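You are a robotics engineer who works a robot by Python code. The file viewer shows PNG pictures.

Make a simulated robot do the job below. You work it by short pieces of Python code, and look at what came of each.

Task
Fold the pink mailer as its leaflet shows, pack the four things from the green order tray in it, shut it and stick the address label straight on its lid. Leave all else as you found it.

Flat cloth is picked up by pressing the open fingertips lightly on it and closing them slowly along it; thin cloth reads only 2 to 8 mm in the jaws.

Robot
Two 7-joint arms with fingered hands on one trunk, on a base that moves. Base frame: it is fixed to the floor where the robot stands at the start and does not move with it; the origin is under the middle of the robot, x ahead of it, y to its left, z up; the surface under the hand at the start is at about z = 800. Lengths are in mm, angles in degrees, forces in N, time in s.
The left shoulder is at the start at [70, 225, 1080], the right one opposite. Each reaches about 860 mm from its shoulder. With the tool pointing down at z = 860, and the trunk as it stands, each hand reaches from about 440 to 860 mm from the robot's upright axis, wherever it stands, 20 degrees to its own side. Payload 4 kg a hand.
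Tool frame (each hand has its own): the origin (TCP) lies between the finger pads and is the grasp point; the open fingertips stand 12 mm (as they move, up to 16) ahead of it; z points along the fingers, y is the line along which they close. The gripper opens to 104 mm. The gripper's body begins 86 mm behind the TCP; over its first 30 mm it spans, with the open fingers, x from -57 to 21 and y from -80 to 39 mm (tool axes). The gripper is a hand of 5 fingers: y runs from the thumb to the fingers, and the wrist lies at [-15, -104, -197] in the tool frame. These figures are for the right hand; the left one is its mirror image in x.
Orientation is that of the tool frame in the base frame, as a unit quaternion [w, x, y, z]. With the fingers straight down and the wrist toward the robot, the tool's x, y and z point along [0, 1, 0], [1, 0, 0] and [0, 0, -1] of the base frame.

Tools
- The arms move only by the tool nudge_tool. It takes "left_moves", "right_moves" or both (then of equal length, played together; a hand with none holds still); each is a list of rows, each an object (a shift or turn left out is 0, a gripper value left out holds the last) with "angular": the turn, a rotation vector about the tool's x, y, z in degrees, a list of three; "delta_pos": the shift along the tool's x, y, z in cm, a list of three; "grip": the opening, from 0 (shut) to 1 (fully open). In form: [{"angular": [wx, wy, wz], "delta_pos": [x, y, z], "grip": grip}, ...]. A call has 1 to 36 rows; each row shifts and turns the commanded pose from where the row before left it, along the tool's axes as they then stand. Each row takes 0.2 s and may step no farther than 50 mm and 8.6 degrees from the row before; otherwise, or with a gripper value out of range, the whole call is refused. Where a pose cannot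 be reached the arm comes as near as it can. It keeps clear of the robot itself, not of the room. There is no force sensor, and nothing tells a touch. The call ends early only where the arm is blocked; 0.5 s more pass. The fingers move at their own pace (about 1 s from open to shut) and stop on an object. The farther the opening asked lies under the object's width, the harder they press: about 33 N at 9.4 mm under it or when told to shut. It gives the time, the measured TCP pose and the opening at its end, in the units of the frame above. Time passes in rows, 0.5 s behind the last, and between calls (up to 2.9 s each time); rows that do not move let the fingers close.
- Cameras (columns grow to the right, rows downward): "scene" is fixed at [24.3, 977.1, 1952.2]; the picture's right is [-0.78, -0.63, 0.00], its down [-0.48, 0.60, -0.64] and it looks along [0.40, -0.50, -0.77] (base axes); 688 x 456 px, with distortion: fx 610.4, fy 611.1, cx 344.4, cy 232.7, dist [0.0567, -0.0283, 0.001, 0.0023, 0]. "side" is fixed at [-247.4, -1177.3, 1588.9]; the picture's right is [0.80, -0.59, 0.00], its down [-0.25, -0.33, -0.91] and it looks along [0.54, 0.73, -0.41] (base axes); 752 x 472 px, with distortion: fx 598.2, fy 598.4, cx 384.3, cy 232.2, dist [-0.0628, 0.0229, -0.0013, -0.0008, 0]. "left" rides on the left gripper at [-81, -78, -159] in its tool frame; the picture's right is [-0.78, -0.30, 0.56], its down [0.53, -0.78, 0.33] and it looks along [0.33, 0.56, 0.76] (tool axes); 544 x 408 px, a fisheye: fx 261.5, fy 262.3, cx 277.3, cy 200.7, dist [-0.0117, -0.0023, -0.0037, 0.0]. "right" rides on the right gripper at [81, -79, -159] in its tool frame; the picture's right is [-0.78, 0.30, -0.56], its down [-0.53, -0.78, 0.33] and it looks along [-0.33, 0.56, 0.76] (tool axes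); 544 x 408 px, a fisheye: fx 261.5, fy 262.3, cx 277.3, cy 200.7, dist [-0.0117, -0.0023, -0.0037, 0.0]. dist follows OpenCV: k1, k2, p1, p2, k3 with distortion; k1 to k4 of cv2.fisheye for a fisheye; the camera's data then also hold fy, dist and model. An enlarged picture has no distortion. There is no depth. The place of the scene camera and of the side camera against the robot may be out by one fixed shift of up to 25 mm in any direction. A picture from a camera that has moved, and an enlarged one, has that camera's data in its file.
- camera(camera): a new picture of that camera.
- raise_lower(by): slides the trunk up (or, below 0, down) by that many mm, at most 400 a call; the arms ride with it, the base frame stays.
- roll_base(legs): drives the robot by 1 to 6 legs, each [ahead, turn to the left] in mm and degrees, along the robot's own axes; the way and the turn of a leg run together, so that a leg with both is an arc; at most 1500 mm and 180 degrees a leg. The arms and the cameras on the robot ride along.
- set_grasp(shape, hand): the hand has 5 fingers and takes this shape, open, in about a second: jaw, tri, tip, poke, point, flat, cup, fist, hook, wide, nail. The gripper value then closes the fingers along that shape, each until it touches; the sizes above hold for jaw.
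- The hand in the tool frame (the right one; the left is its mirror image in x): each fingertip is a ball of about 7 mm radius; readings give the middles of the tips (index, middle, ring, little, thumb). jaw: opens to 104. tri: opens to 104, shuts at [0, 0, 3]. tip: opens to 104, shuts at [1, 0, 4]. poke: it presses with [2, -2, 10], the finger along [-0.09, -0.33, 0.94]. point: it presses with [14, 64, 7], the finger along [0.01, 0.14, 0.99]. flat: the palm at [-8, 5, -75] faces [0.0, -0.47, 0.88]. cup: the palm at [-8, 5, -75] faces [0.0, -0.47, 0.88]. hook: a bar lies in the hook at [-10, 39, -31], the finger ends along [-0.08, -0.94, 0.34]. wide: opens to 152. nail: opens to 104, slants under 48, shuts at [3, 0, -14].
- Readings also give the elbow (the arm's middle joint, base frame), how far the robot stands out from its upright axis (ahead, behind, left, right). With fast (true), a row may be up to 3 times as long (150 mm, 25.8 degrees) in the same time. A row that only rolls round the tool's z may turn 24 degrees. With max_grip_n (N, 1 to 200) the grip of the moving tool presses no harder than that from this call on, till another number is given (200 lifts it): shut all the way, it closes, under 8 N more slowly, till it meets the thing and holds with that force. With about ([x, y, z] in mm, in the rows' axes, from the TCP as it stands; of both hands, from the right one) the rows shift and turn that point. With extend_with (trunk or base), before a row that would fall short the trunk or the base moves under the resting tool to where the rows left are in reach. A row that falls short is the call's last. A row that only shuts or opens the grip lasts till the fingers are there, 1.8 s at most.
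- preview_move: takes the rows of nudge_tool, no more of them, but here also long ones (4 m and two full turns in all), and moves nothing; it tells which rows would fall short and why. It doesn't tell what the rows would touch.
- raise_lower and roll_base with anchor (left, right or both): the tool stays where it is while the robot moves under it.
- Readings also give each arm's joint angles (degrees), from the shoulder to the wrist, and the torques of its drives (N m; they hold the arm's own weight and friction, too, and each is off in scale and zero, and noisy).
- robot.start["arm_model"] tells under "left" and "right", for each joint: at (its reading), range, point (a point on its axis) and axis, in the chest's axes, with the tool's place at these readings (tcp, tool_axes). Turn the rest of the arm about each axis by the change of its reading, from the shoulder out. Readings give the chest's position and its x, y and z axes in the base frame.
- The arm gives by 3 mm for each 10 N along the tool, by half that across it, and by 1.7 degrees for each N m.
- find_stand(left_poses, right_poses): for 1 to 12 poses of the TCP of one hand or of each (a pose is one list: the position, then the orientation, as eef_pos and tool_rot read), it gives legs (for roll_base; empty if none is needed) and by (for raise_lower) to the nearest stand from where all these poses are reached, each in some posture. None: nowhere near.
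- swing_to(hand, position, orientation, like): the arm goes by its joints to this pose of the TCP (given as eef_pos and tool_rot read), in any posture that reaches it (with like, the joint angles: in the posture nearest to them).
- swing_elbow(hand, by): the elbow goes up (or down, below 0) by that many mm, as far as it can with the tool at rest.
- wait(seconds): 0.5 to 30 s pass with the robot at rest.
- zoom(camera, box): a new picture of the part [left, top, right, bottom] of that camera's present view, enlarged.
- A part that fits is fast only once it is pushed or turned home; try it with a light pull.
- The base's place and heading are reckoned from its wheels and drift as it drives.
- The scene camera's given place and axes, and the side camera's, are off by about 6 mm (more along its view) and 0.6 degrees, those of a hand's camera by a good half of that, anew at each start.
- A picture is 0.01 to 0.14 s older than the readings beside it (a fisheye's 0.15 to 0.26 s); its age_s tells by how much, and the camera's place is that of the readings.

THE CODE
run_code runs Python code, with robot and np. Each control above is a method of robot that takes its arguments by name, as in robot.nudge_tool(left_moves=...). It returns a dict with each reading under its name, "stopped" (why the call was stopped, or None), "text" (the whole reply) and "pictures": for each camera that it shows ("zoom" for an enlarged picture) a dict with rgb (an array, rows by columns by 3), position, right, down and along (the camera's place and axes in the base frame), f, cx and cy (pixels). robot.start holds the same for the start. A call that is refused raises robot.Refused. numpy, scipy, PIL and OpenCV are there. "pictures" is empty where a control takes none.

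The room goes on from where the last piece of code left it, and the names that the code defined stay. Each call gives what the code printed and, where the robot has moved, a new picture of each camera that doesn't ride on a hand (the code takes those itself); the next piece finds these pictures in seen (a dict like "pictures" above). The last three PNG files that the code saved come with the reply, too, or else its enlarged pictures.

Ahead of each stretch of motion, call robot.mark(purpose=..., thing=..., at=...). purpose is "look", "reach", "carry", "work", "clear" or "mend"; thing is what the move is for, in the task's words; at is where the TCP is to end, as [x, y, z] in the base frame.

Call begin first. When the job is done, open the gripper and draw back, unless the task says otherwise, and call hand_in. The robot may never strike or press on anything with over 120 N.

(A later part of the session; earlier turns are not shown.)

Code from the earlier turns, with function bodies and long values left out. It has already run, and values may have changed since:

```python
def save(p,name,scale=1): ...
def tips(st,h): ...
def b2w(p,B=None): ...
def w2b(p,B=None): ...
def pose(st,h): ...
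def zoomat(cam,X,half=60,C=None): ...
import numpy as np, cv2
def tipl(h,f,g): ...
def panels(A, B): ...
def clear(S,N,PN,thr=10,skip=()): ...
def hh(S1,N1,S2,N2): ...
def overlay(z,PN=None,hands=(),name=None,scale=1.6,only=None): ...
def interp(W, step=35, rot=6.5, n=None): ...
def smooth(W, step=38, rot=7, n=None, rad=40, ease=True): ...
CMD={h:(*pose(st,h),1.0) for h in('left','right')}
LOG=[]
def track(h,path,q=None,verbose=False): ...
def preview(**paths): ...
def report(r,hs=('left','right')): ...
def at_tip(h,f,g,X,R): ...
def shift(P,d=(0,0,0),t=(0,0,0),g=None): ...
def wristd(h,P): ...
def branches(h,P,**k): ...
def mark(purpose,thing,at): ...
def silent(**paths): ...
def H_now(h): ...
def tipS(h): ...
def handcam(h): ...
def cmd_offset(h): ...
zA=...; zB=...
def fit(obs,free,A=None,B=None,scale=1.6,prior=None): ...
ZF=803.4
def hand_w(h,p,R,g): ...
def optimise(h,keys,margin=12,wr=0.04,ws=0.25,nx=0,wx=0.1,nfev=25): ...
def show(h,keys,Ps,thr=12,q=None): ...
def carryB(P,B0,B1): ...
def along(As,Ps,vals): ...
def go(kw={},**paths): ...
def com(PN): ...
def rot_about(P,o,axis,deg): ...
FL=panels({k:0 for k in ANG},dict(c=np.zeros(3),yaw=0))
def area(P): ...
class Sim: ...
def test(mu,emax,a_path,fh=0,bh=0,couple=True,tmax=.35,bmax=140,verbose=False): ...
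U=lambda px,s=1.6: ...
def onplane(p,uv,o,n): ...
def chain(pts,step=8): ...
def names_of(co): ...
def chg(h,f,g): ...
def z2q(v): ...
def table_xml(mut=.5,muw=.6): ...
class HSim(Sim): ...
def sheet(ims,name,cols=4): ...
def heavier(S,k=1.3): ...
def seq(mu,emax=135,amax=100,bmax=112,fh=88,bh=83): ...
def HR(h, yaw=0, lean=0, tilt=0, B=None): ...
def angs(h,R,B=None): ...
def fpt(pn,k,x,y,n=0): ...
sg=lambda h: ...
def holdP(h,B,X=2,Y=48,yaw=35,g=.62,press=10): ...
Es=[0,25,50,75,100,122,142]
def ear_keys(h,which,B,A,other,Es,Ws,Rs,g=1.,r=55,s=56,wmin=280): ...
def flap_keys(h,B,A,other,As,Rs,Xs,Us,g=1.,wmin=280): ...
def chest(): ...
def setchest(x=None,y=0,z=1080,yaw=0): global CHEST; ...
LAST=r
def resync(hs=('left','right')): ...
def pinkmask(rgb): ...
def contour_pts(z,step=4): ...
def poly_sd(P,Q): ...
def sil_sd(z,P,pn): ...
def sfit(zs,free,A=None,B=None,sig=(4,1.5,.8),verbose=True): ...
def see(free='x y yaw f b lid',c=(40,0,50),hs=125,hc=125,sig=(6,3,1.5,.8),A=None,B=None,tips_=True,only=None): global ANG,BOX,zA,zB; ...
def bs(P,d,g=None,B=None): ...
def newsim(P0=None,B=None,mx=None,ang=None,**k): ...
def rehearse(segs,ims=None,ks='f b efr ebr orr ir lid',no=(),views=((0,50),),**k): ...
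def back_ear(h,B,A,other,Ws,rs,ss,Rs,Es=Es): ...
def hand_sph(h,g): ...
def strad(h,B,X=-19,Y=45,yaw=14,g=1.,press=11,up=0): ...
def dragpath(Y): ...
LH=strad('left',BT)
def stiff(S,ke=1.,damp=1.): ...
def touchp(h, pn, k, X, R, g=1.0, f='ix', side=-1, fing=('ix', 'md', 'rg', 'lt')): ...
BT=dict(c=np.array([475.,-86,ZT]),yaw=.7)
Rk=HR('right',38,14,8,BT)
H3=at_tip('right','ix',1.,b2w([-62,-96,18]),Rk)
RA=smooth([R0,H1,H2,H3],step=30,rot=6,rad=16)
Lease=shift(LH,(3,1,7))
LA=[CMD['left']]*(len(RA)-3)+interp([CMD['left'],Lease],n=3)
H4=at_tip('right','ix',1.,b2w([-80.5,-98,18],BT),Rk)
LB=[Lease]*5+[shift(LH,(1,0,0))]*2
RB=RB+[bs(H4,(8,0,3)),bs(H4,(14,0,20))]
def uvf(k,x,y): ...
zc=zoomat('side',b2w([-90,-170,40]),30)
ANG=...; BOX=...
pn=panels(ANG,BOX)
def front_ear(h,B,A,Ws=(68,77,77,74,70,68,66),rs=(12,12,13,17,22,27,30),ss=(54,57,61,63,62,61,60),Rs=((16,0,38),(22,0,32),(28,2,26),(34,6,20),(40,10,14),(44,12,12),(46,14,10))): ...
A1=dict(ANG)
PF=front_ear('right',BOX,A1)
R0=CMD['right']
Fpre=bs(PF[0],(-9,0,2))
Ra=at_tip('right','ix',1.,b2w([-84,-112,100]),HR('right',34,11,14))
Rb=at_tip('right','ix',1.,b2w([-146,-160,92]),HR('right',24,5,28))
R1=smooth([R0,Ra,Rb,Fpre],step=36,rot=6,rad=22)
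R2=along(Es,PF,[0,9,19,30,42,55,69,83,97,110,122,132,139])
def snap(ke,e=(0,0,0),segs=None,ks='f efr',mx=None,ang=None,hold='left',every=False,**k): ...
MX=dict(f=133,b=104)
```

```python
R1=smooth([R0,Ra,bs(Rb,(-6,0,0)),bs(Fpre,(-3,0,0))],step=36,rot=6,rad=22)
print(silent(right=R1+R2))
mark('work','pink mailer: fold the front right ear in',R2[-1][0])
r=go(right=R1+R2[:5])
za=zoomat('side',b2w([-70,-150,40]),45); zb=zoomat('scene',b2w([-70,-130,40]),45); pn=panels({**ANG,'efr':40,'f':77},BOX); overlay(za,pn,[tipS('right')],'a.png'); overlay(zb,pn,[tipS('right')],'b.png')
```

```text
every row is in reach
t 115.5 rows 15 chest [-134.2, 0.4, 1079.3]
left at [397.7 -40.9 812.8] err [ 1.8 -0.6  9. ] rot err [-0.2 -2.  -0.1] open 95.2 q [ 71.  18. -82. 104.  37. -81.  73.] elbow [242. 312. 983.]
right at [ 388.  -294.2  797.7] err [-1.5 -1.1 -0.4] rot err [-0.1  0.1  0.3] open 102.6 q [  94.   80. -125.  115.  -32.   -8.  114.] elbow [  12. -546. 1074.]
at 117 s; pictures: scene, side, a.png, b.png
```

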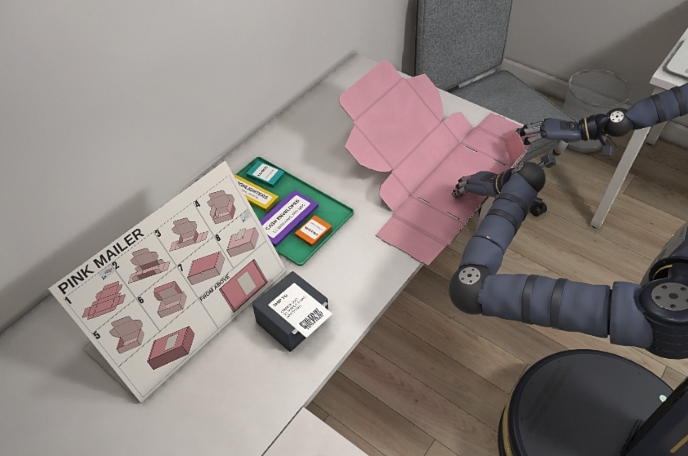

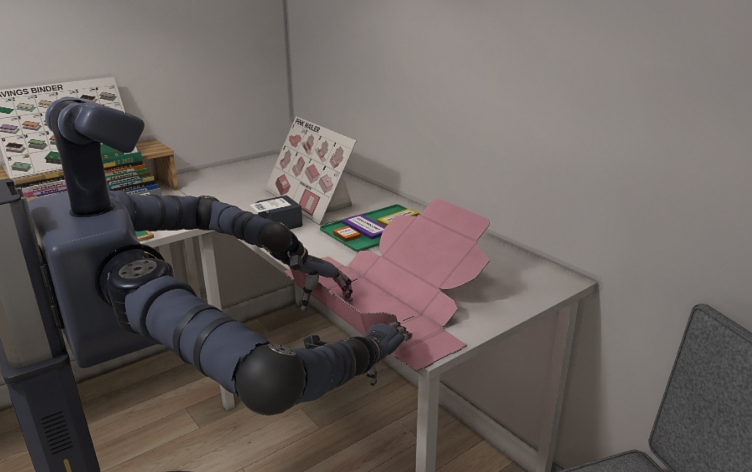

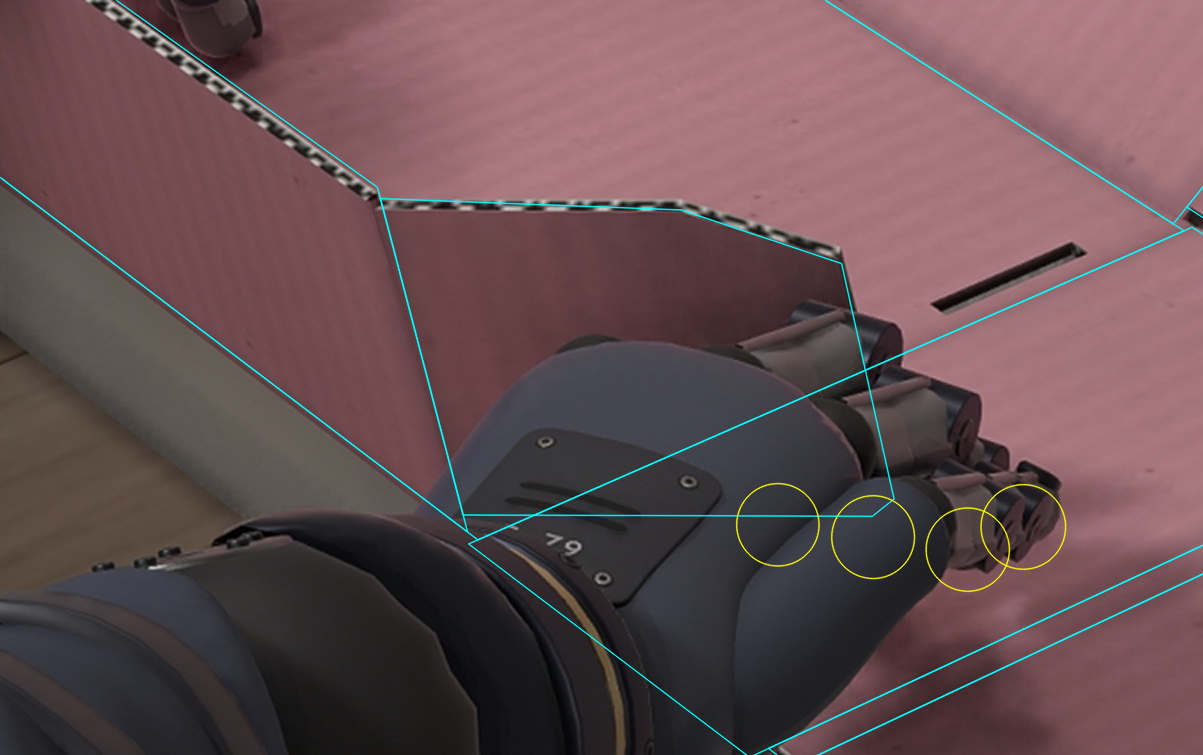

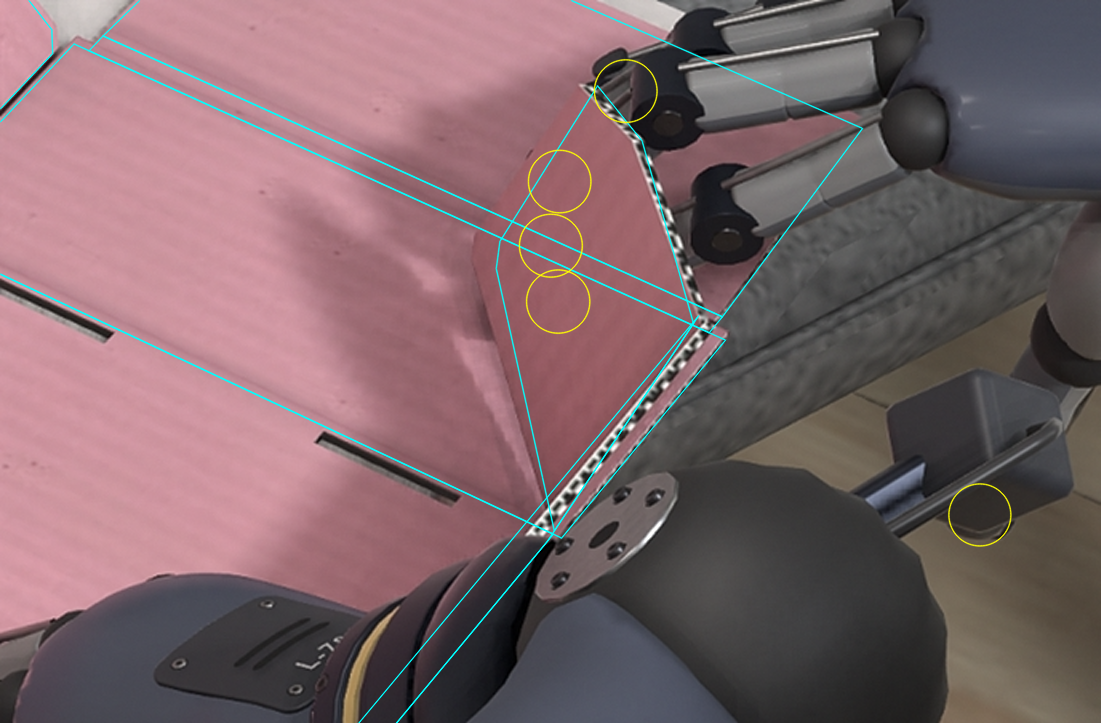

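```python
preview(right=R2[5:])
print([ (t[0].round().astype(int).tolist()) for t in track('right',R2[5:])])
```

```text
every row is in reach
[[105, 76, -133, 111, -14, -2, 100], [114, 70, -142, 107, -15, 4, 107], [116, 66, -142, 104, -23, 12, 119], [112, 64, -136, 101, -35, 20, 131], [108, 64, -128, 100, -41, 25, 137], [104, 64, -122, 99, -44, 29, 140], [102, 64, -119, 100, -47, 31, 143], [101, 64, -117, 100, -49, 33, 145]]
at 119 s; pictures: scene, side
```

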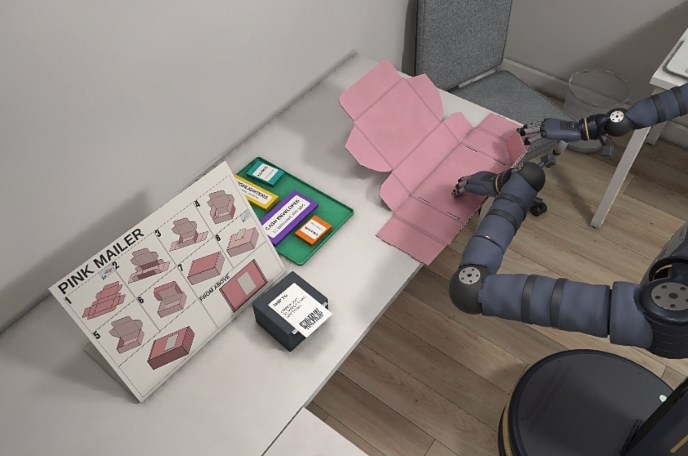

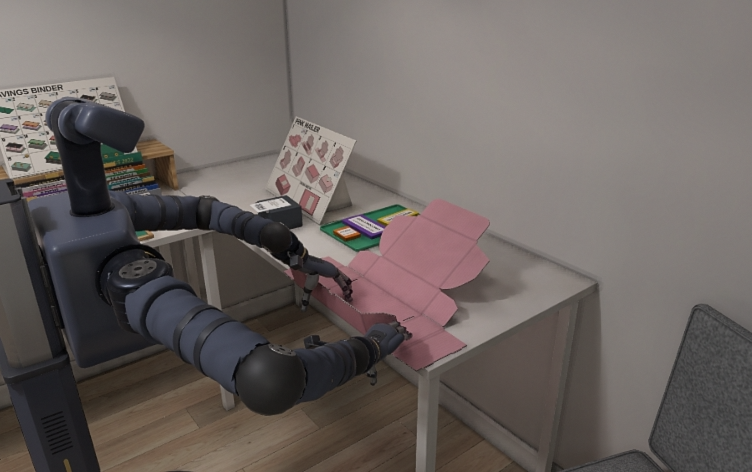

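```python
mark('work','pink mailer: fold the front right ear in',R2[-1][0])
r=robot.swing_elbow(hand='right',by=-130); LAST=r; LOG.append(r); report(r,('right',)); print(r['stopped'],cmd_offset('right').round(1))
print([ (t[0].round().astype(int).tolist()) for t in track('right',R2[5:])][::2])
if r['right_joint angles'][4]>0 and r['right_joint angles'][5]<0:
    r=go(right=R2[5:])
    za=zoomat('side',b2w([-60,-90,50]),55); zb=zoomat('scene',b2w([-60,-90,50]),45); pn=panels({**ANG,'efr':139,'f':67},BOX); overlay(za,pn,[tipS('right')],'a.png'); overlay(zb,pn,[tipS('right')],'b.png')
```

```text
right at [ 388.2 -294.1  797.6] err [-1.3 -1.  -0.5] rot err [0.  0.  0.2] open 100.8 q [ 13.  76. -34. 115.  53. -13.  19.] elbow [ -26. -542.  999.]
None [-0.2 -0.1  0.4]
[[31, 76, -49, 111, 76, -17, -1], [42, 69, -50, 104, 96, -36, -19], [48, 63, -50, 100, 99, -49, -21], [49, 61, -50, 100, 100, -54, -20]]
t 125.9 rows 8 chest [-134.5, -1.1, 1080.1]
left at [397.8 -40.9 812.9] err [ 1.9 -0.6  9.1] rot err [-0.2 -2.  -0.2] open 95.2 q [ 71.  18. -82. 104.  37. -82.  72.] elbow [242. 312. 978.]
right at [ 397.2 -221.   840.4] err [ 0.1 -1.   0.5] rot err [-0.1  0.2 -0.2] open 100.8 q [ 48.  60. -48. 100.  99. -56. -19.] elbow [  75. -503.  971.]
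at 127 s; pictures: scene, side, a.png, b.png
```

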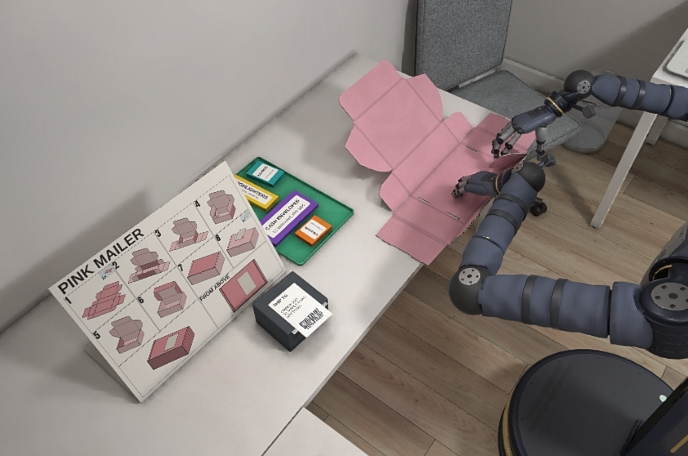

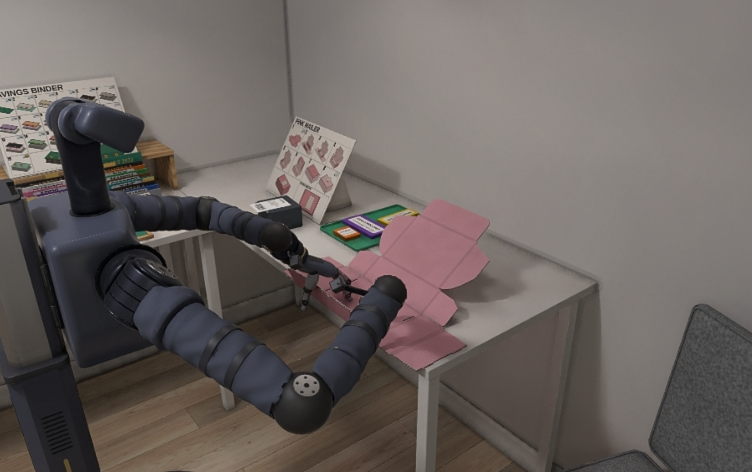

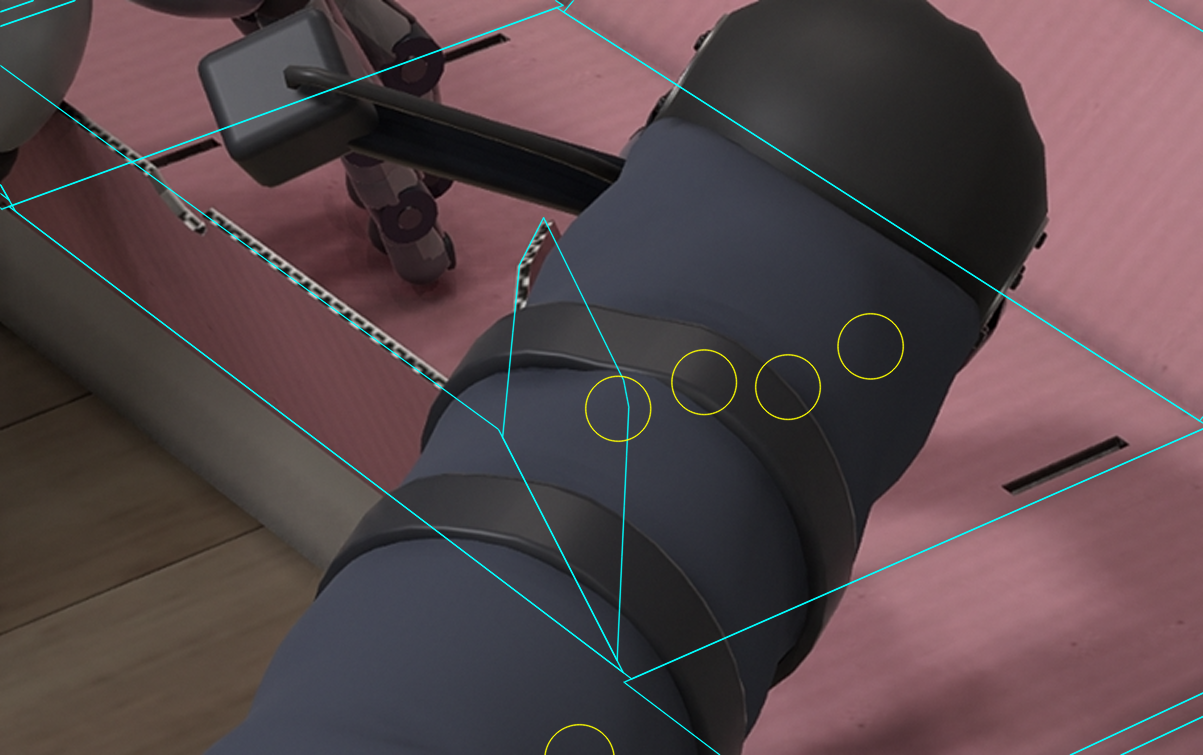

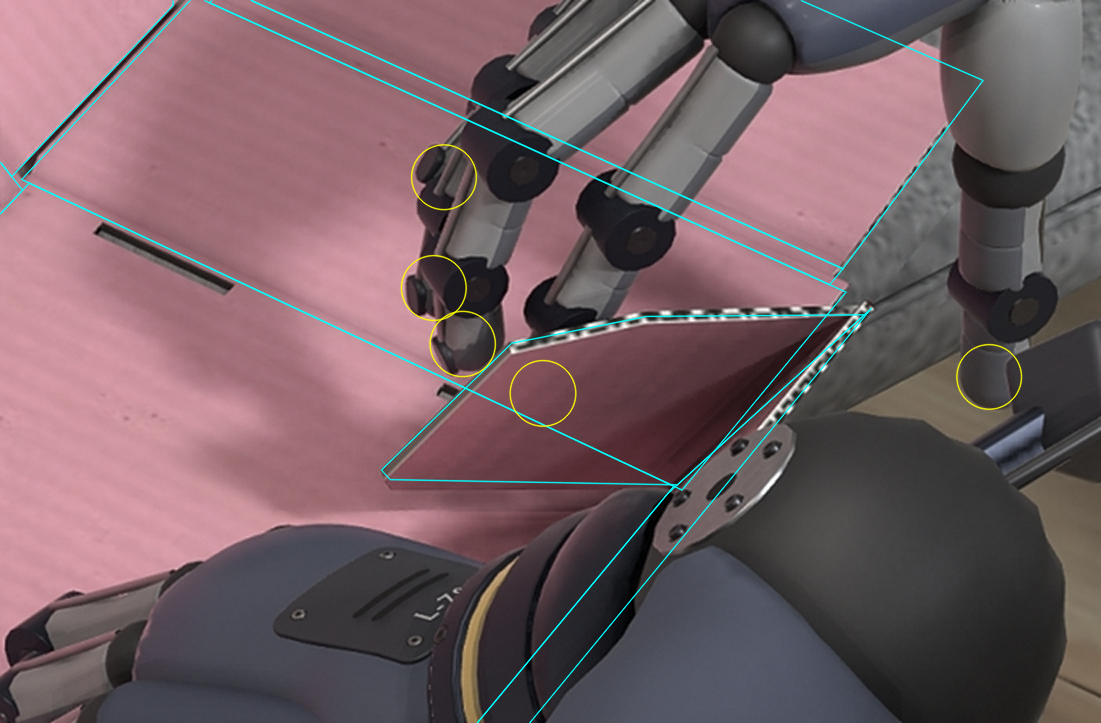

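```python
ANG.update(f=67,efr=139); A2={**ANG,'efr':70}; MX['efr']=139
SL=H_now('left')
def back_ear(h,B,A,other,KS,Rs,g=1.):
    keys=[]; k='eb'+h[0]
    for (e,w,r,s),R in zip(KS,Rs):
        pn=panels({**A,'b':w,k:e},B)
        keys.append(dict(name=(e,w),f='ix',ok=['ix','md','rg','lt'],g=g,R=HR(h,*R,B=B),X=fpt(pn,k,81+r,sg(h)*(122.5+s),-8.6),pn=pn,touch=(k,),other=other,wmin=280,mt=7))
    Ps,v=optimise(h,keys,margin=10,wr=.12); return keys,Ps
KS=[(0,37,60,68),(5,47,43,67),(12,55,34,66),(27,57,29,64),(50,52,29,62),(75,44,29,61),(100,34,30,60),(122,27,31,59),(142,21,32,58)]
RsB=[(-16,52,-36),(-12,50,-32),(-8,48,-28),(-4,48,-24),(0,48,-20),(4,46,-17),(9,43,-12),(15,39,-6),(22,33,0)]
KB,PB=back_ear('right',BOX,A2,SL,KS,RsB); show('right',KB,PB); print([angs('right',P[1]).tolist() for P in PB])
Ts=[0,12,24,40,63,88,113,135,155]
B0=bs(PB[0],(12,0,0)); Bpre=bs(B0,(2,-38,6))
Fb=along(Es,PF,[124,104,84,64])
R3=Fb+smooth([Fb[-1],bs(Fb[-1],(10,-36,22)),bs(Bpre,(-45,-16,34)),Bpre,B0],step=42,rot=7.5,rad=24)
R4=along(Ts,PB,[2,10,20,31,44,59,75,92,109,124,137,147,153])
print([clear(*hand_w('right',*P),panels(A2,BOX),12) for P in R3[3:]])
for ke in(1.5,2.4,3.3):
    for e in((0,0,0),(2,-2,2),(-2,2,-2)): snap(ke,e,[R3+R4],ks='b ebr efr',ang=dict(f=70,efr=135,b=37),every=(e==(0,0,0)))
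```

```text
(0, 37) [ 574 -261  867] 601 ['ebr:ixT -6', 'table:rgT 7'] 193(thT-o) [ 73  36 -57  48  88 -74  57] 
(5, 47) [ 551 -268  867] 601 ['ebr:ix -7', 'or:rgT 9', 'brr:rgT 10', 'ir:ltT 10', 'table:rgT 7'] 196(thT-o) [ 73  37 -57  47  93 -78  48] 
(12, 55) [ 536 -268  870] 601 ['ebr:ix -4', 'or:rgT 11', 'brr:rgT 9', 'ir:rgT 8', 'table:rgT 11'] 192(thT-o) [ 76  37 -62  48  92 -83  47] 
(27, 57) [ 513 -269  869] 571 ['ebr:ix -1', 'or:rgT 11', 'brr:rgT 10', 'ir:rgT 10'] 192(thT-o) [ 71  45 -60  61  95 -76  43] 
(50, 52) [ 497 -260  876] 550 ['ebr:ixT 0'] 186(thT-o) [ 67  49 -57  69  98 -72  39] 
(75, 44) [ 492 -243  884] 542 ['efr:thT 10', 'ebr:ixT 0'] 173(thT-o) [ 67  48 -56  72  98 -71  35] 
(100, 34) [ 500 -221  886] 543 ['efr:thT 10', 'ebr:ixT 0'] 157(thT-o) [ 68  45 -56  71  96 -70  30] 
(122, 27) [ 512 -205  875] 548 ['efr:th 10', 'ebr:ixT 0'] 148(thT-o) [ 67  42 -55  70  95 -67  19] 
(142, 21) [ 526 -196  857] 557 ['ebr:mdT -0'] 145(thT-o) [ 65  39 -54  67  94 -64   6] 
[[-28, 42, -38], [-20, 43, -39], [-19, 35, -39], [-11, 40, -32], [-4, 43, -26], [0, 43, -22], [5, 41, -18], [12, 38, -10], [19, 32, -3]]
[['efr:ixT 6'], [], [], [], [], [], [], [], [], [], [], [], [], [], [], [], ['ebr:ixT 9', 'table:rgT 9'], ['ebr:ixT 5', 'table:rgT 7']]
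   1.5 (0, 0, 0) b 25 ebr 140 efr 71 | B [480 -89   0] y1.4 t[0 0] | R.ixT>efr 1.5 R.ix>ebr 3.3 R.ixT>ebr 1.9 [(37, 0), (36, 0), (35, 0), (36, 0), (36, 0), (35, 0), (36, 0), (36, 0), (36, 0), (36, 0), (36, 0), (36, 0), (36, 0), (36, 0), (36, 0), (36, 0), (36, 0), (36, 0), (36, 0), (36, 0), (36, 0), (39, 6), (49, 7), (47, 15), (53, 21), (60, 29), (54, 44), (49, 60), (44, 78), (37, 95), (32, 110), (29, 124), (26, 134), (24, 140)]
   1.5 (2, -2, 2) b 26 ebr 138 efr 71 | B [480 -89   0] y1.4 t[0 0] | R.ixT>efr 1.4 R.ix>ebr 5.5 R.ixT>ebr 1.6 
   1.5 (-2, 2, -2) b 24 ebr 142 efr 73 | B [480 -89   0] y1.4 t[0 0] | R.ixT>efr 1.5 R.ix>ebr 2.1 R.ixT>ebr 1.6 R.mdT>ebr 1.5 
   2.4 (0, 0, 0) b 28 ebr 141 efr 71 | B [480 -89   0] y1.3 t[0 0] | R.ixT>efr 2.4 R.ix>ebr 4.1 R.ixT>ebr 2.6 R.mdT>ebr 1.0 [(36, 0), (37, 0), (35, 0), (36, 0), (36, 0), (35, 0), (36, 0), (36, 0), (36, 0), (36, 0), (36, 0), (36, 0), (36, 0), (36, 0), (36, 0), (36, 0), (36, 0), (36, 0), (36, 0), (36, 0), (36, 0), (40, 5), (52, 5), (50, 13), (59, 18), (66, 25), (59, 41), (54, 59), (48, 77), (41, 95), (36, 111), (33, 124), (30, 135), (27, 140)]
   2.4 (2, -2, 2) b 29 ebr 139 efr 71 | B [480 -89   0] y1.4 t[0 0] | R.ixT>efr 2.3 R.ix>ebr 4.6 R.ixT>ebr 2.6 
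   2.4 (-2, 2, -2) b 27 ebr 142 efr 73 | B [480 -89   0] y1.3 t[0 0] | R.ixT>efr 2.4 R.ix>ebr 2.0 R.ixT>ebr 2.6 R.mdT>ebr 2.7 
   3.3 (0, 0, 0) b 29 ebr 141 efr 71 | B [480 -89   0] y1.2 t[0 0] | R.ixT>efr 3.2 R.ix>ebr 7.5 R.ixT>ebr 3.6 R.mdT>ebr 1.1 [(36, 0), (37, 0), (35, 0), (35, 0), (36, 0), (36, 0), (35, 0), (36, 0), (36, 0), (36, 0), (36, 0), (36, 0), (36, 0), (36, 0), (36, 0), (36, 0), (36, 0), (36, 0), (36, 0), (36, 0), (36, 0), (41, 4), (53, 3), (52, 12), (64, 14), (70, 22), (63, 39), (56, 57), (50, 76), (43, 95), (39, 111), (35, 125), (32, 135), (28, 140)]
   3.3 (2, -2, 2) b 30 ebr 139 efr 71 | B [480 -89   0] y1.3 t[0 0] | R.ixT>efr 3.1 R.ix>ebr 4.9 R.mdT>ebr 0.4 R.ixT>ebr 3.7 
   3.3 (-2, 2, -2) b 27 ebr 142 efr 73 | B [479 -89   0] y1.2 t[0 0] | R.ixT>efr 3.2 R.ix>ebr 3.0 R.mdT>ebr 2.7 R.ixT>ebr 3.7
at 127 s; pictures: none, as the robot has not moved
```

```python
print(len(R3+R4),silent(right=R3+R4))
mark('reach','pink mailer: back right ear',B0[0])
r=go(right=R3)
see('x y yaw b lid efr',A={'f':68,'efr':70},sig=(6,3,1.5,1),hs=115,hc=110,c=(0,0,40))
zc=zoomat('side',b2w([100,-180,40]),40); overlay(zc,panels(ANG,BOX),[tipS('right')],'c.png')
```

```text
34 every row is in reach
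t 134.3 rows 21 chest [-134.6, -1.0, 1080.1]
left at [397.9 -40.9 813.2] err [ 2.  -0.6  9.4] rot err [-0.2 -2.  -0.2] open 95.2 q [ 71.  18. -82. 104.  37. -82.  72.] elbow [243. 311. 979.]
right at [ 585.3 -260.   866.8] err [-0.6  1.2  0.1] rot err [ 0.2  0.2 -0. ] open 103.4 q [ 73.  32. -50.  42.  82. -77.  54.] elbow [ 220. -389. 1004.]
{'x': 480.4, 'y': -90.5, 'yaw': 1.6, 'b': 36.4, 'lid': -1.0, 'efr': 76.0} inl 0.41 outside 17
at 138 s; pictures: scene, side, a.png, b.png, c.png
```

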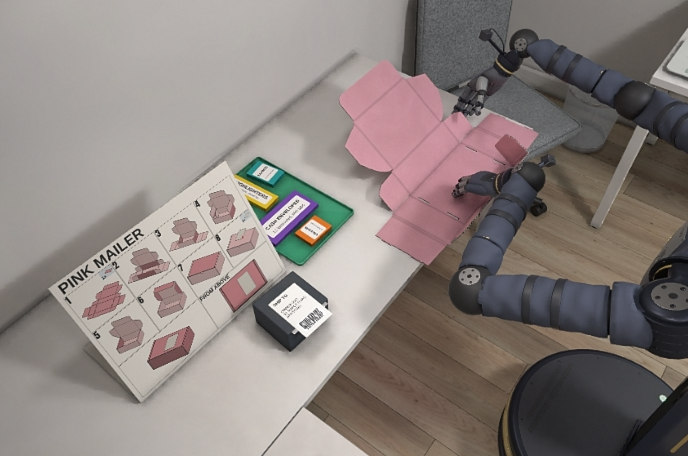

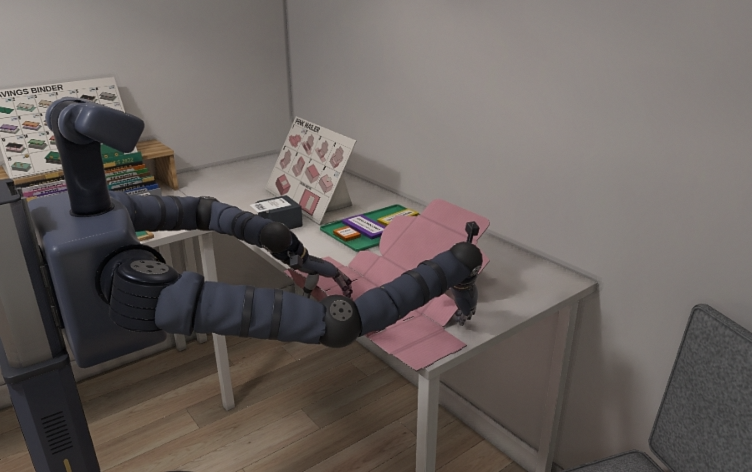

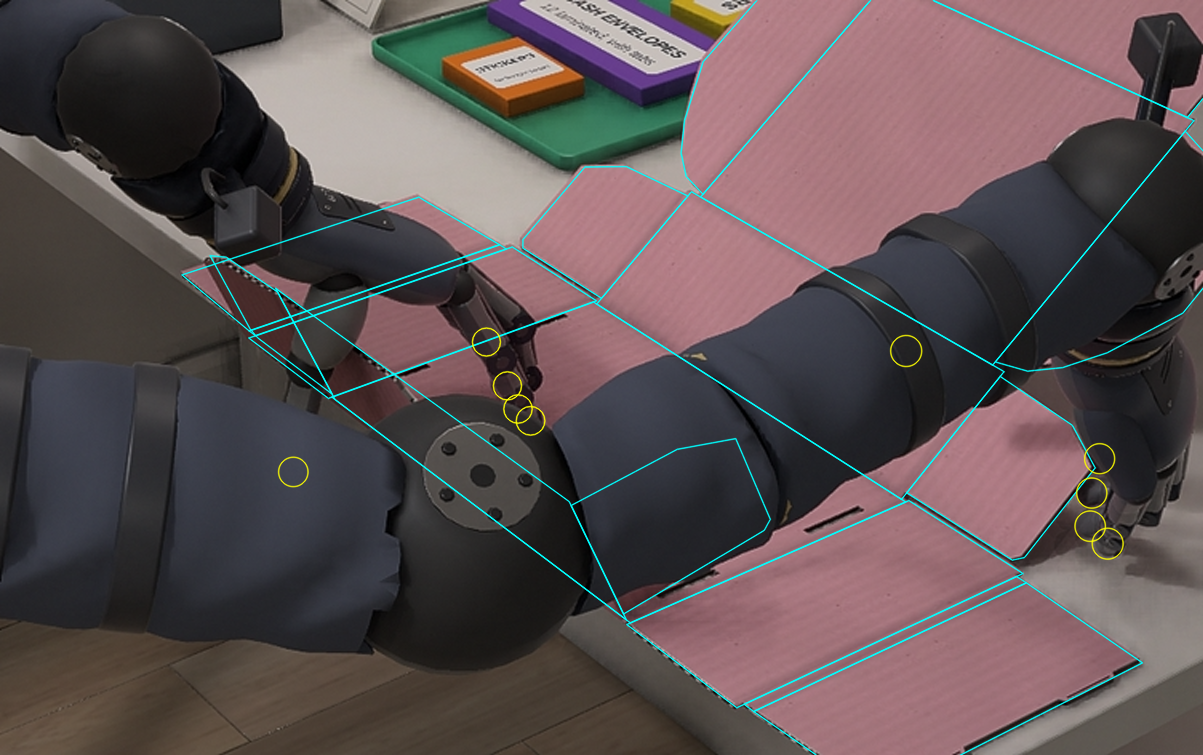

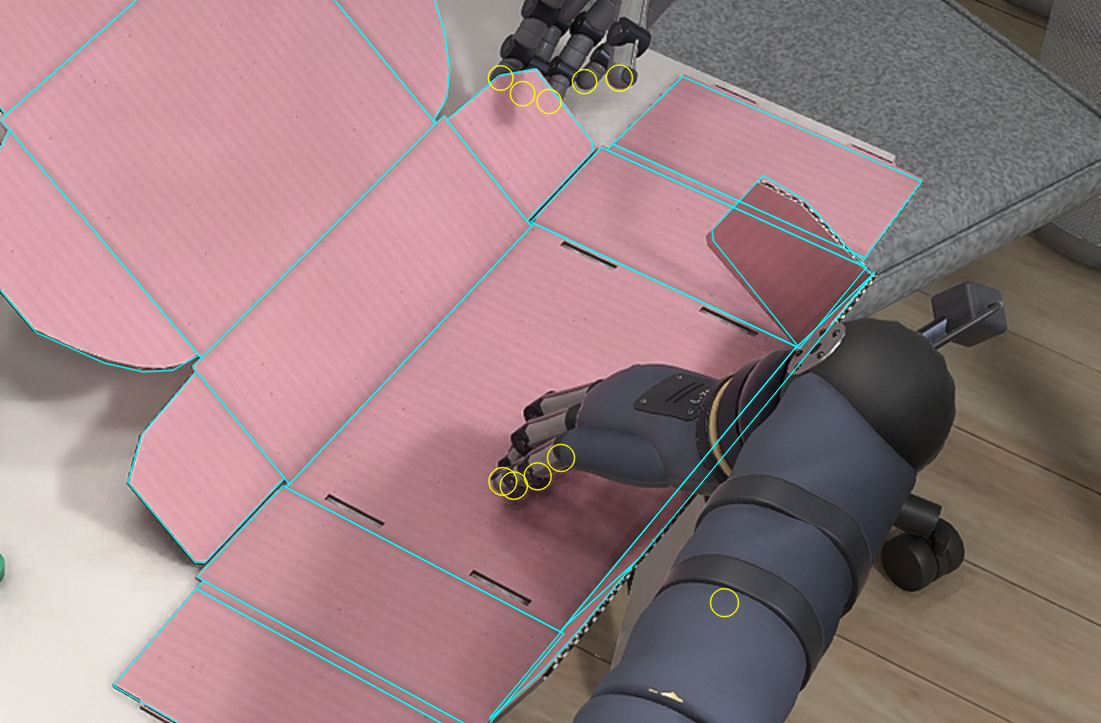

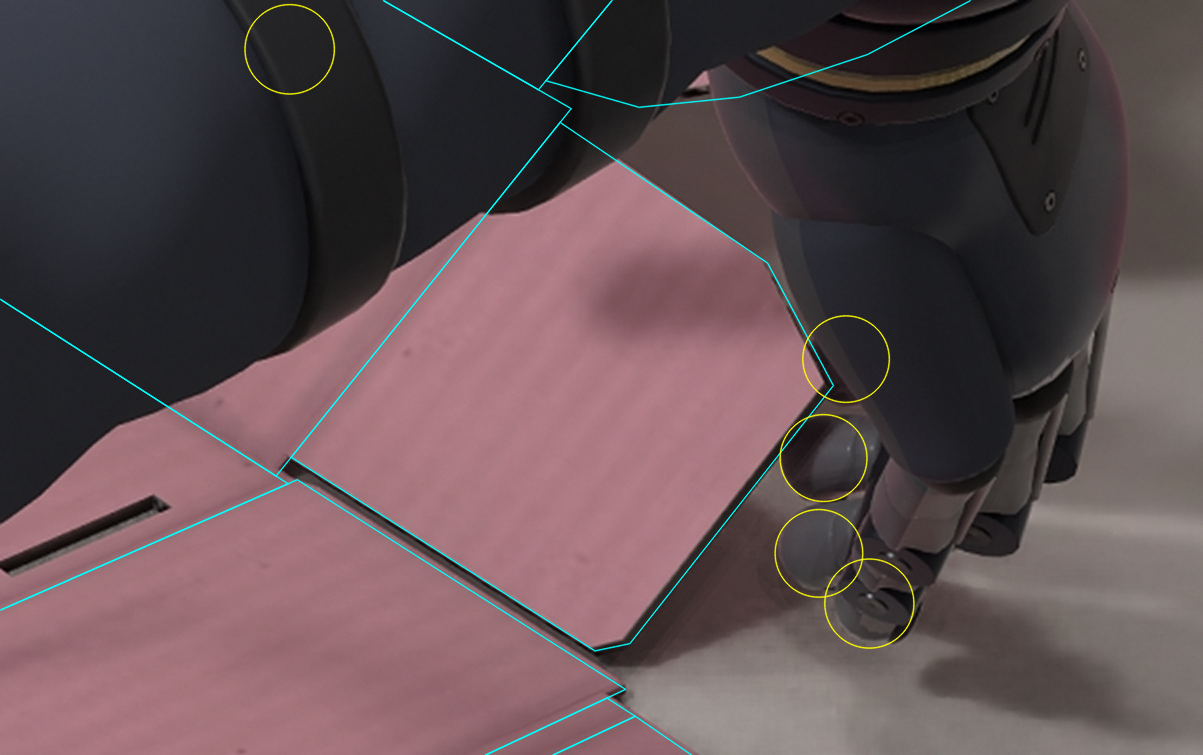

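```python
mark('work','pink mailer: fold the back right ear in',R4[-1][0])
r=go(right=R4)
see('x y yaw b lid',A={'ebr':140,'b':27},sig=(10,4,1.5,1),hs=115,hc=110,c=(40,0,40))
zc=zoomat('scene',b2w([100,-90,40]),40); overlay(zc,panels(ANG,BOX),[tipS('right')],'c.png')
```

```text
t 141.4 rows 13 chest [-133.7, -0.9, 1080.2]
left at [397.7 -41.  812.7] err [ 1.8 -0.7  8.9] rot err [-0.2 -1.9 -0.2] open 94.7 q [ 71.  18. -82. 104.  37. -82.  72.] elbow [241. 311. 978.]
right at [ 523.1 -197.6  859.5] err [-1.  -1.1  0.6] rot err [ 0.1  0.1 -0.1] open 100.4 q [ 62.  38. -47.  67.  89. -68.   7.] elbow [ 181. -415.  963.]
{'x': 480.1, 'y': -89.9, 'yaw': 1.3, 'b': 30.1, 'lid': -1.8} inl 0.41 outside 23
at 145 s; pictures: scene, side, a.png, b.png, c.png
```

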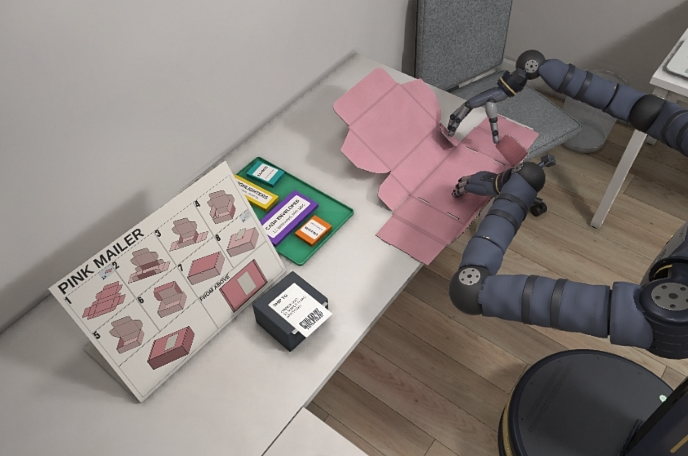

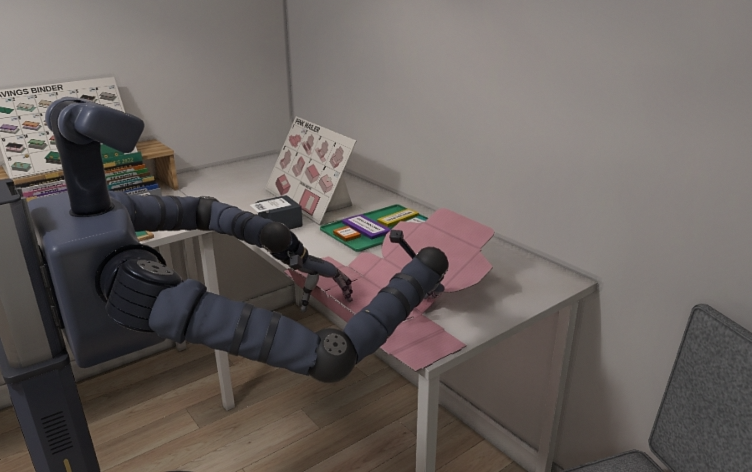

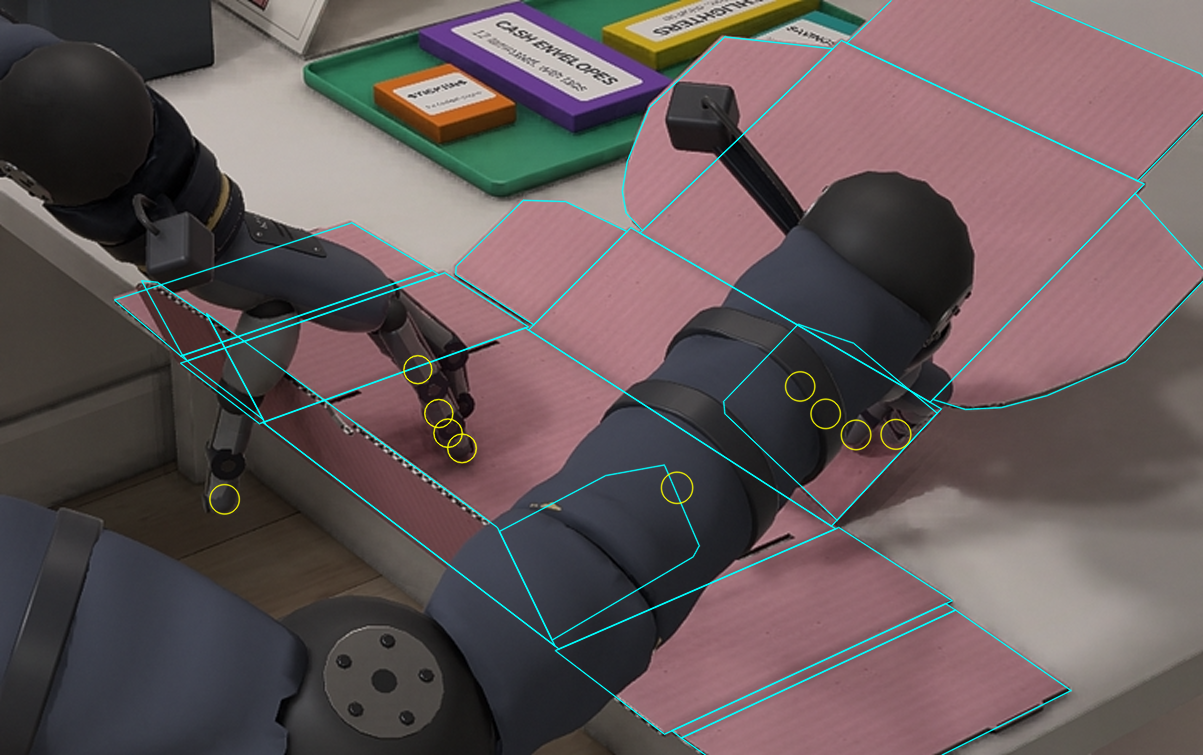

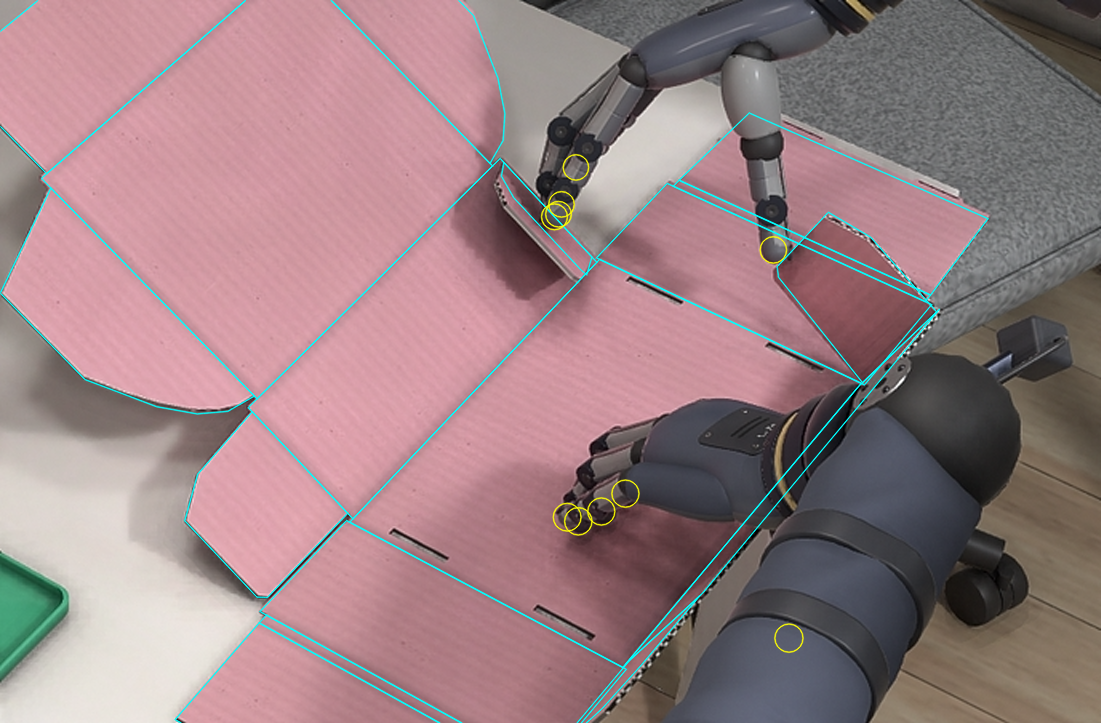

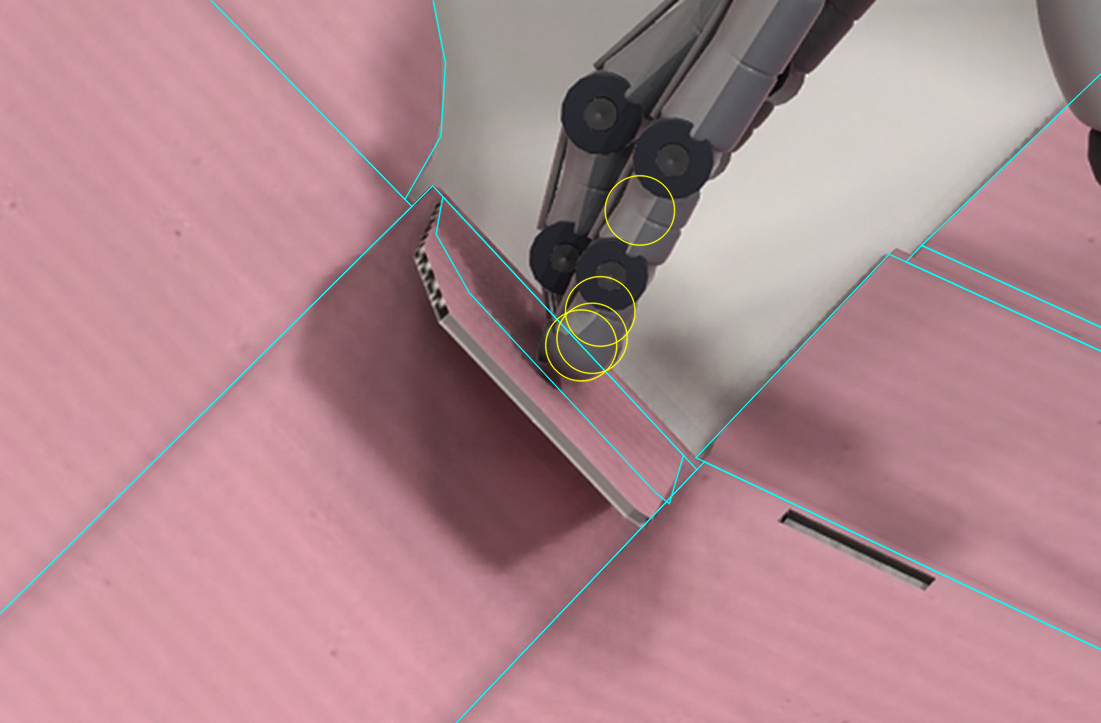

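```python
ANG.update(ebr=146,b=30); MX.update(efr=150,ebr=150)
A3={**ANG,'b':36,'ebr':78,'efr':77,'f':68}
def flap_keys(h,B,A,other,As,Rs,Xs,Us,g=1.,wmin=280):
    keys=[]; ko='ol' if h=='left' else 'orr'; ki='i'+h[0]
    for a,R,x,u in zip(As,Rs,Xs,Us):
        e=float(np.interp(a,[0,70,90,100],[77,77,90,110]))
        pn=panels({**A,ko:a,ki:min(a*.6,9),'ef'+h[0]:e,'eb'+h[0]:min(e,100)},B)
        keys.append(dict(name=a,f='ix',ok=['ix','md','rg','lt'],g=g,R=HR(h,*R,B=B),X=fpt(pn,ki,x,sg(h)*(125.5+u),-8.6),pn=pn,touch=(ki,'o'+h[0],'br'+h[0]),other=other,wmin=wmin,mt=8))
    return keys
Aw=[0,12,28,46,64,82,99]
KW=flap_keys('right',BOX,A3,SL,Aw,[(-28,84,3),(-27,81,4),(-22,75,6),(-15,67,9),(-7,58,12),(2,51,13),(10,44,13)],[-66,-66,-62,-56,-50,-45,-42],[146,146,145,142,139,136,134])
PW,vW=optimise('right',KW,margin=10,wr=.1); show('right',KW,PW,q=[-10,35,15,97,110,-40,0])
Bb=along(Ts,PB,[138,118,96,76])
W0=bs(PW[0],(0,0,-7)); Wpre=shift(W0,t=(0,0,-34))
R5=Bb+smooth([Bb[-1],bs(Bb[-1],(-8,-60,22)),bs(Wpre,(8,-18,70)),bs(Wpre,(0,-4,2)),W0],step=42,rot=7.5,rad=22)
R6=along(Aw,PW,[3,11,21,32,44,56,68,79,89,96,99])
print(len(R5),[clear(*hand_w('right',*P),panels(A3,BOX),14) for P in R5[3:]])
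def stiff(S,ke=1.,damp=1.,ks=1.):
    for i,j in enumerate(S.J):
        k=ke if j[0]=='e' else (1 if j in('f','b') else ks); S.My[i]*=k; S.k0[i]*=k
    return S
for e in((0,0,0),(3,-2,3),(-3,2,-2)): snap(2,e,[R5,R6],ks='orr ir b f ebr efr',ang=dict(f=70,efr=77,b=30,ebr=140))
print(silent(right=R5+R6)); print([t[0].round().astype(int).tolist() for t in track('right',R5+R6)][::3])
```

```text
0 [ 368 -337  787] 451 ['ir:ix -2', 'table:mdT 8'] 255(thT-o) [-13  21  23  98 109 -41   4] 
12 [ 367 -336  825] 422 ['ir:ixT 0', 'table:rgT 10'] 232(thT-o) [-14  25  24 105 100 -41  14] 
28 [ 369 -326  862] 399 ['ir:ixT 0'] 207(thT-o) [-12  32  23 110  93 -44  23] 
46 [ 373 -303  893] 381 ['ir:ixT 0'] 180(thT-o) [ -8  39  21 114  87 -47  29] 
64 [ 378 -274  913] 370 ['ir:ixT 0'] 155(thT-o) [ -1  44  15 117  83 -51  30] 
82 [ 383 -241  922] 370 ['ir:ixT 0'] 132(thT-o) [  8  48   6 117  82 -55  29] 
99 [ 386 -210  920] 374 ['ir:ixT 0'] 115(thT-o) [ 17  48  -3 116  80 -58  26] 
18 [['ebr:ixT 14'], [], [], [], [], [], [], [], [], [], [], [], ['ir:ixT 9'], ['ir:ixT 5', 'table:mdT 14'], ['ir:ix 5', 'table:mdT 9']]
   2 (0, 0, 0) orr 0 ir -0 b 36 f 72 ebr 76 efr 76 | B [481 -90   0] y1.3 t[0 0] | R.ixT>ebr 1.7 
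   2 (0, 0, 0) orr 92 ir 13 b 36 f 72 ebr 96 efr 94 | B [481 -89   0] y1.4 t[0 0] | R.ix>ir 0.6 R.ixT>ir 1.7 
   2 (3, -2, 3) orr 0 ir -0 b 36 f 72 ebr 76 efr 76 | B [481 -89   0] y1.4 t[0 0] | R.ixT>ebr 1.7 
   2 (3, -2, 3) orr 91 ir 11 b 36 f 72 ebr 95 efr 93 | B [481 -89   0] y1.4 t[0 0] | R.ix>ir 0.5 R.ixT>ir 1.6 
   2 (-3, 2, -2) orr 0 ir -0 b 36 f 72 ebr 76 efr 76 | B [481 -90   0] y1.3 t[0 0] | R.mdT>ebr 2.5 R.ixT>ebr 1.7 
   2 (-3, 2, -2) orr 92 ir 14 b 35 f 72 ebr 97 efr 95 | B [481 -89   0] y1.3 t[0 0] | R.ix>ir 0.4 R.ixT>ir 1.8 
every row is in reach
[[62, 40, -47, 69, 90, -70, 17], [63, 47, -48, 71, 93, -75, 38], [56, 58, -42, 75, 101, -70, 33], [21, 72, -24, 92, 119, -40, 26], [-16, 55, 14, 100, 123, -31, 15], [-15, 26, 25, 96, 116, -43, 1], [-13, 22, 24, 100, 106, -42, 7], [-12, 35, 22, 111, 93, -43, 25], [0, 47, 12, 117, 84, -49, 30], [15, 50, -3, 116, 81, -56, 27]]
at 147 s; pictures: scene, side
```

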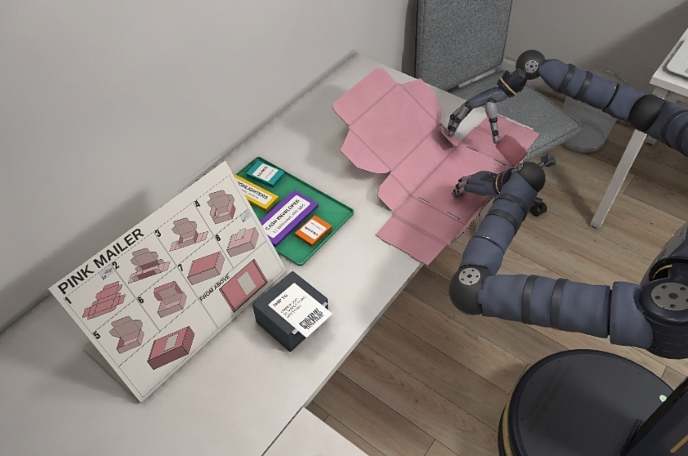

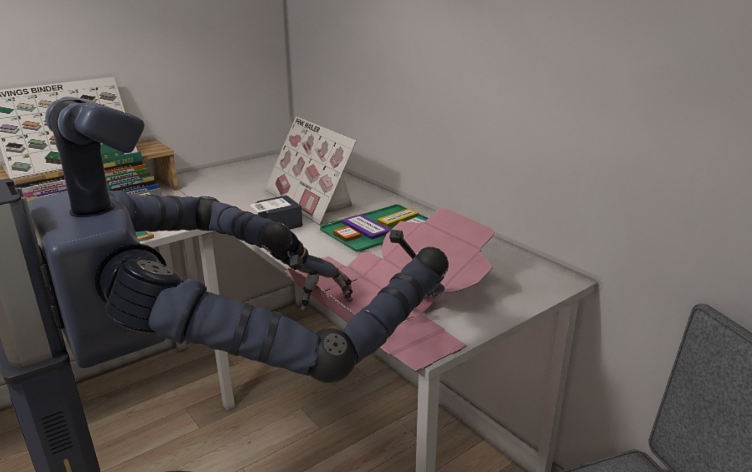

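```python
mark('reach','pink mailer: right side wall',W0[0])
r=go(right=R5)
ANG.update(ebr=78,b=36)
za=zoomat('side',b2w([0,-200,30]),70); zb=zoomat('scene',b2w([0,-170,30]),60); pn=panels(ANG,BOX); overlay(za,pn,[tipS('right')],'a.png'); overlay(zb,pn,[tipS('right')],'b.png')
```

```text
t 152.2 rows 20 chest [-133.4, -0.3, 1078.4]
left at [397.9 -40.8 812.6] err [ 2.  -0.5  8.8] rot err [-0.2 -1.9 -0.2] open 94.7 q [ 71.  18. -82. 104.  37. -82.  72.] elbow [240. 311. 978.]
right at [ 368.1 -338.4  781.1] err [ 0.  -1.1  0.9] rot err [ 0.  -0.1 -0.1] open 101.7 q [-18.  36.  10.  96. 136. -28. -13.] elbow [-124. -419.  820.]
at 154 s; pictures: scene, side, a.png, b.png
```

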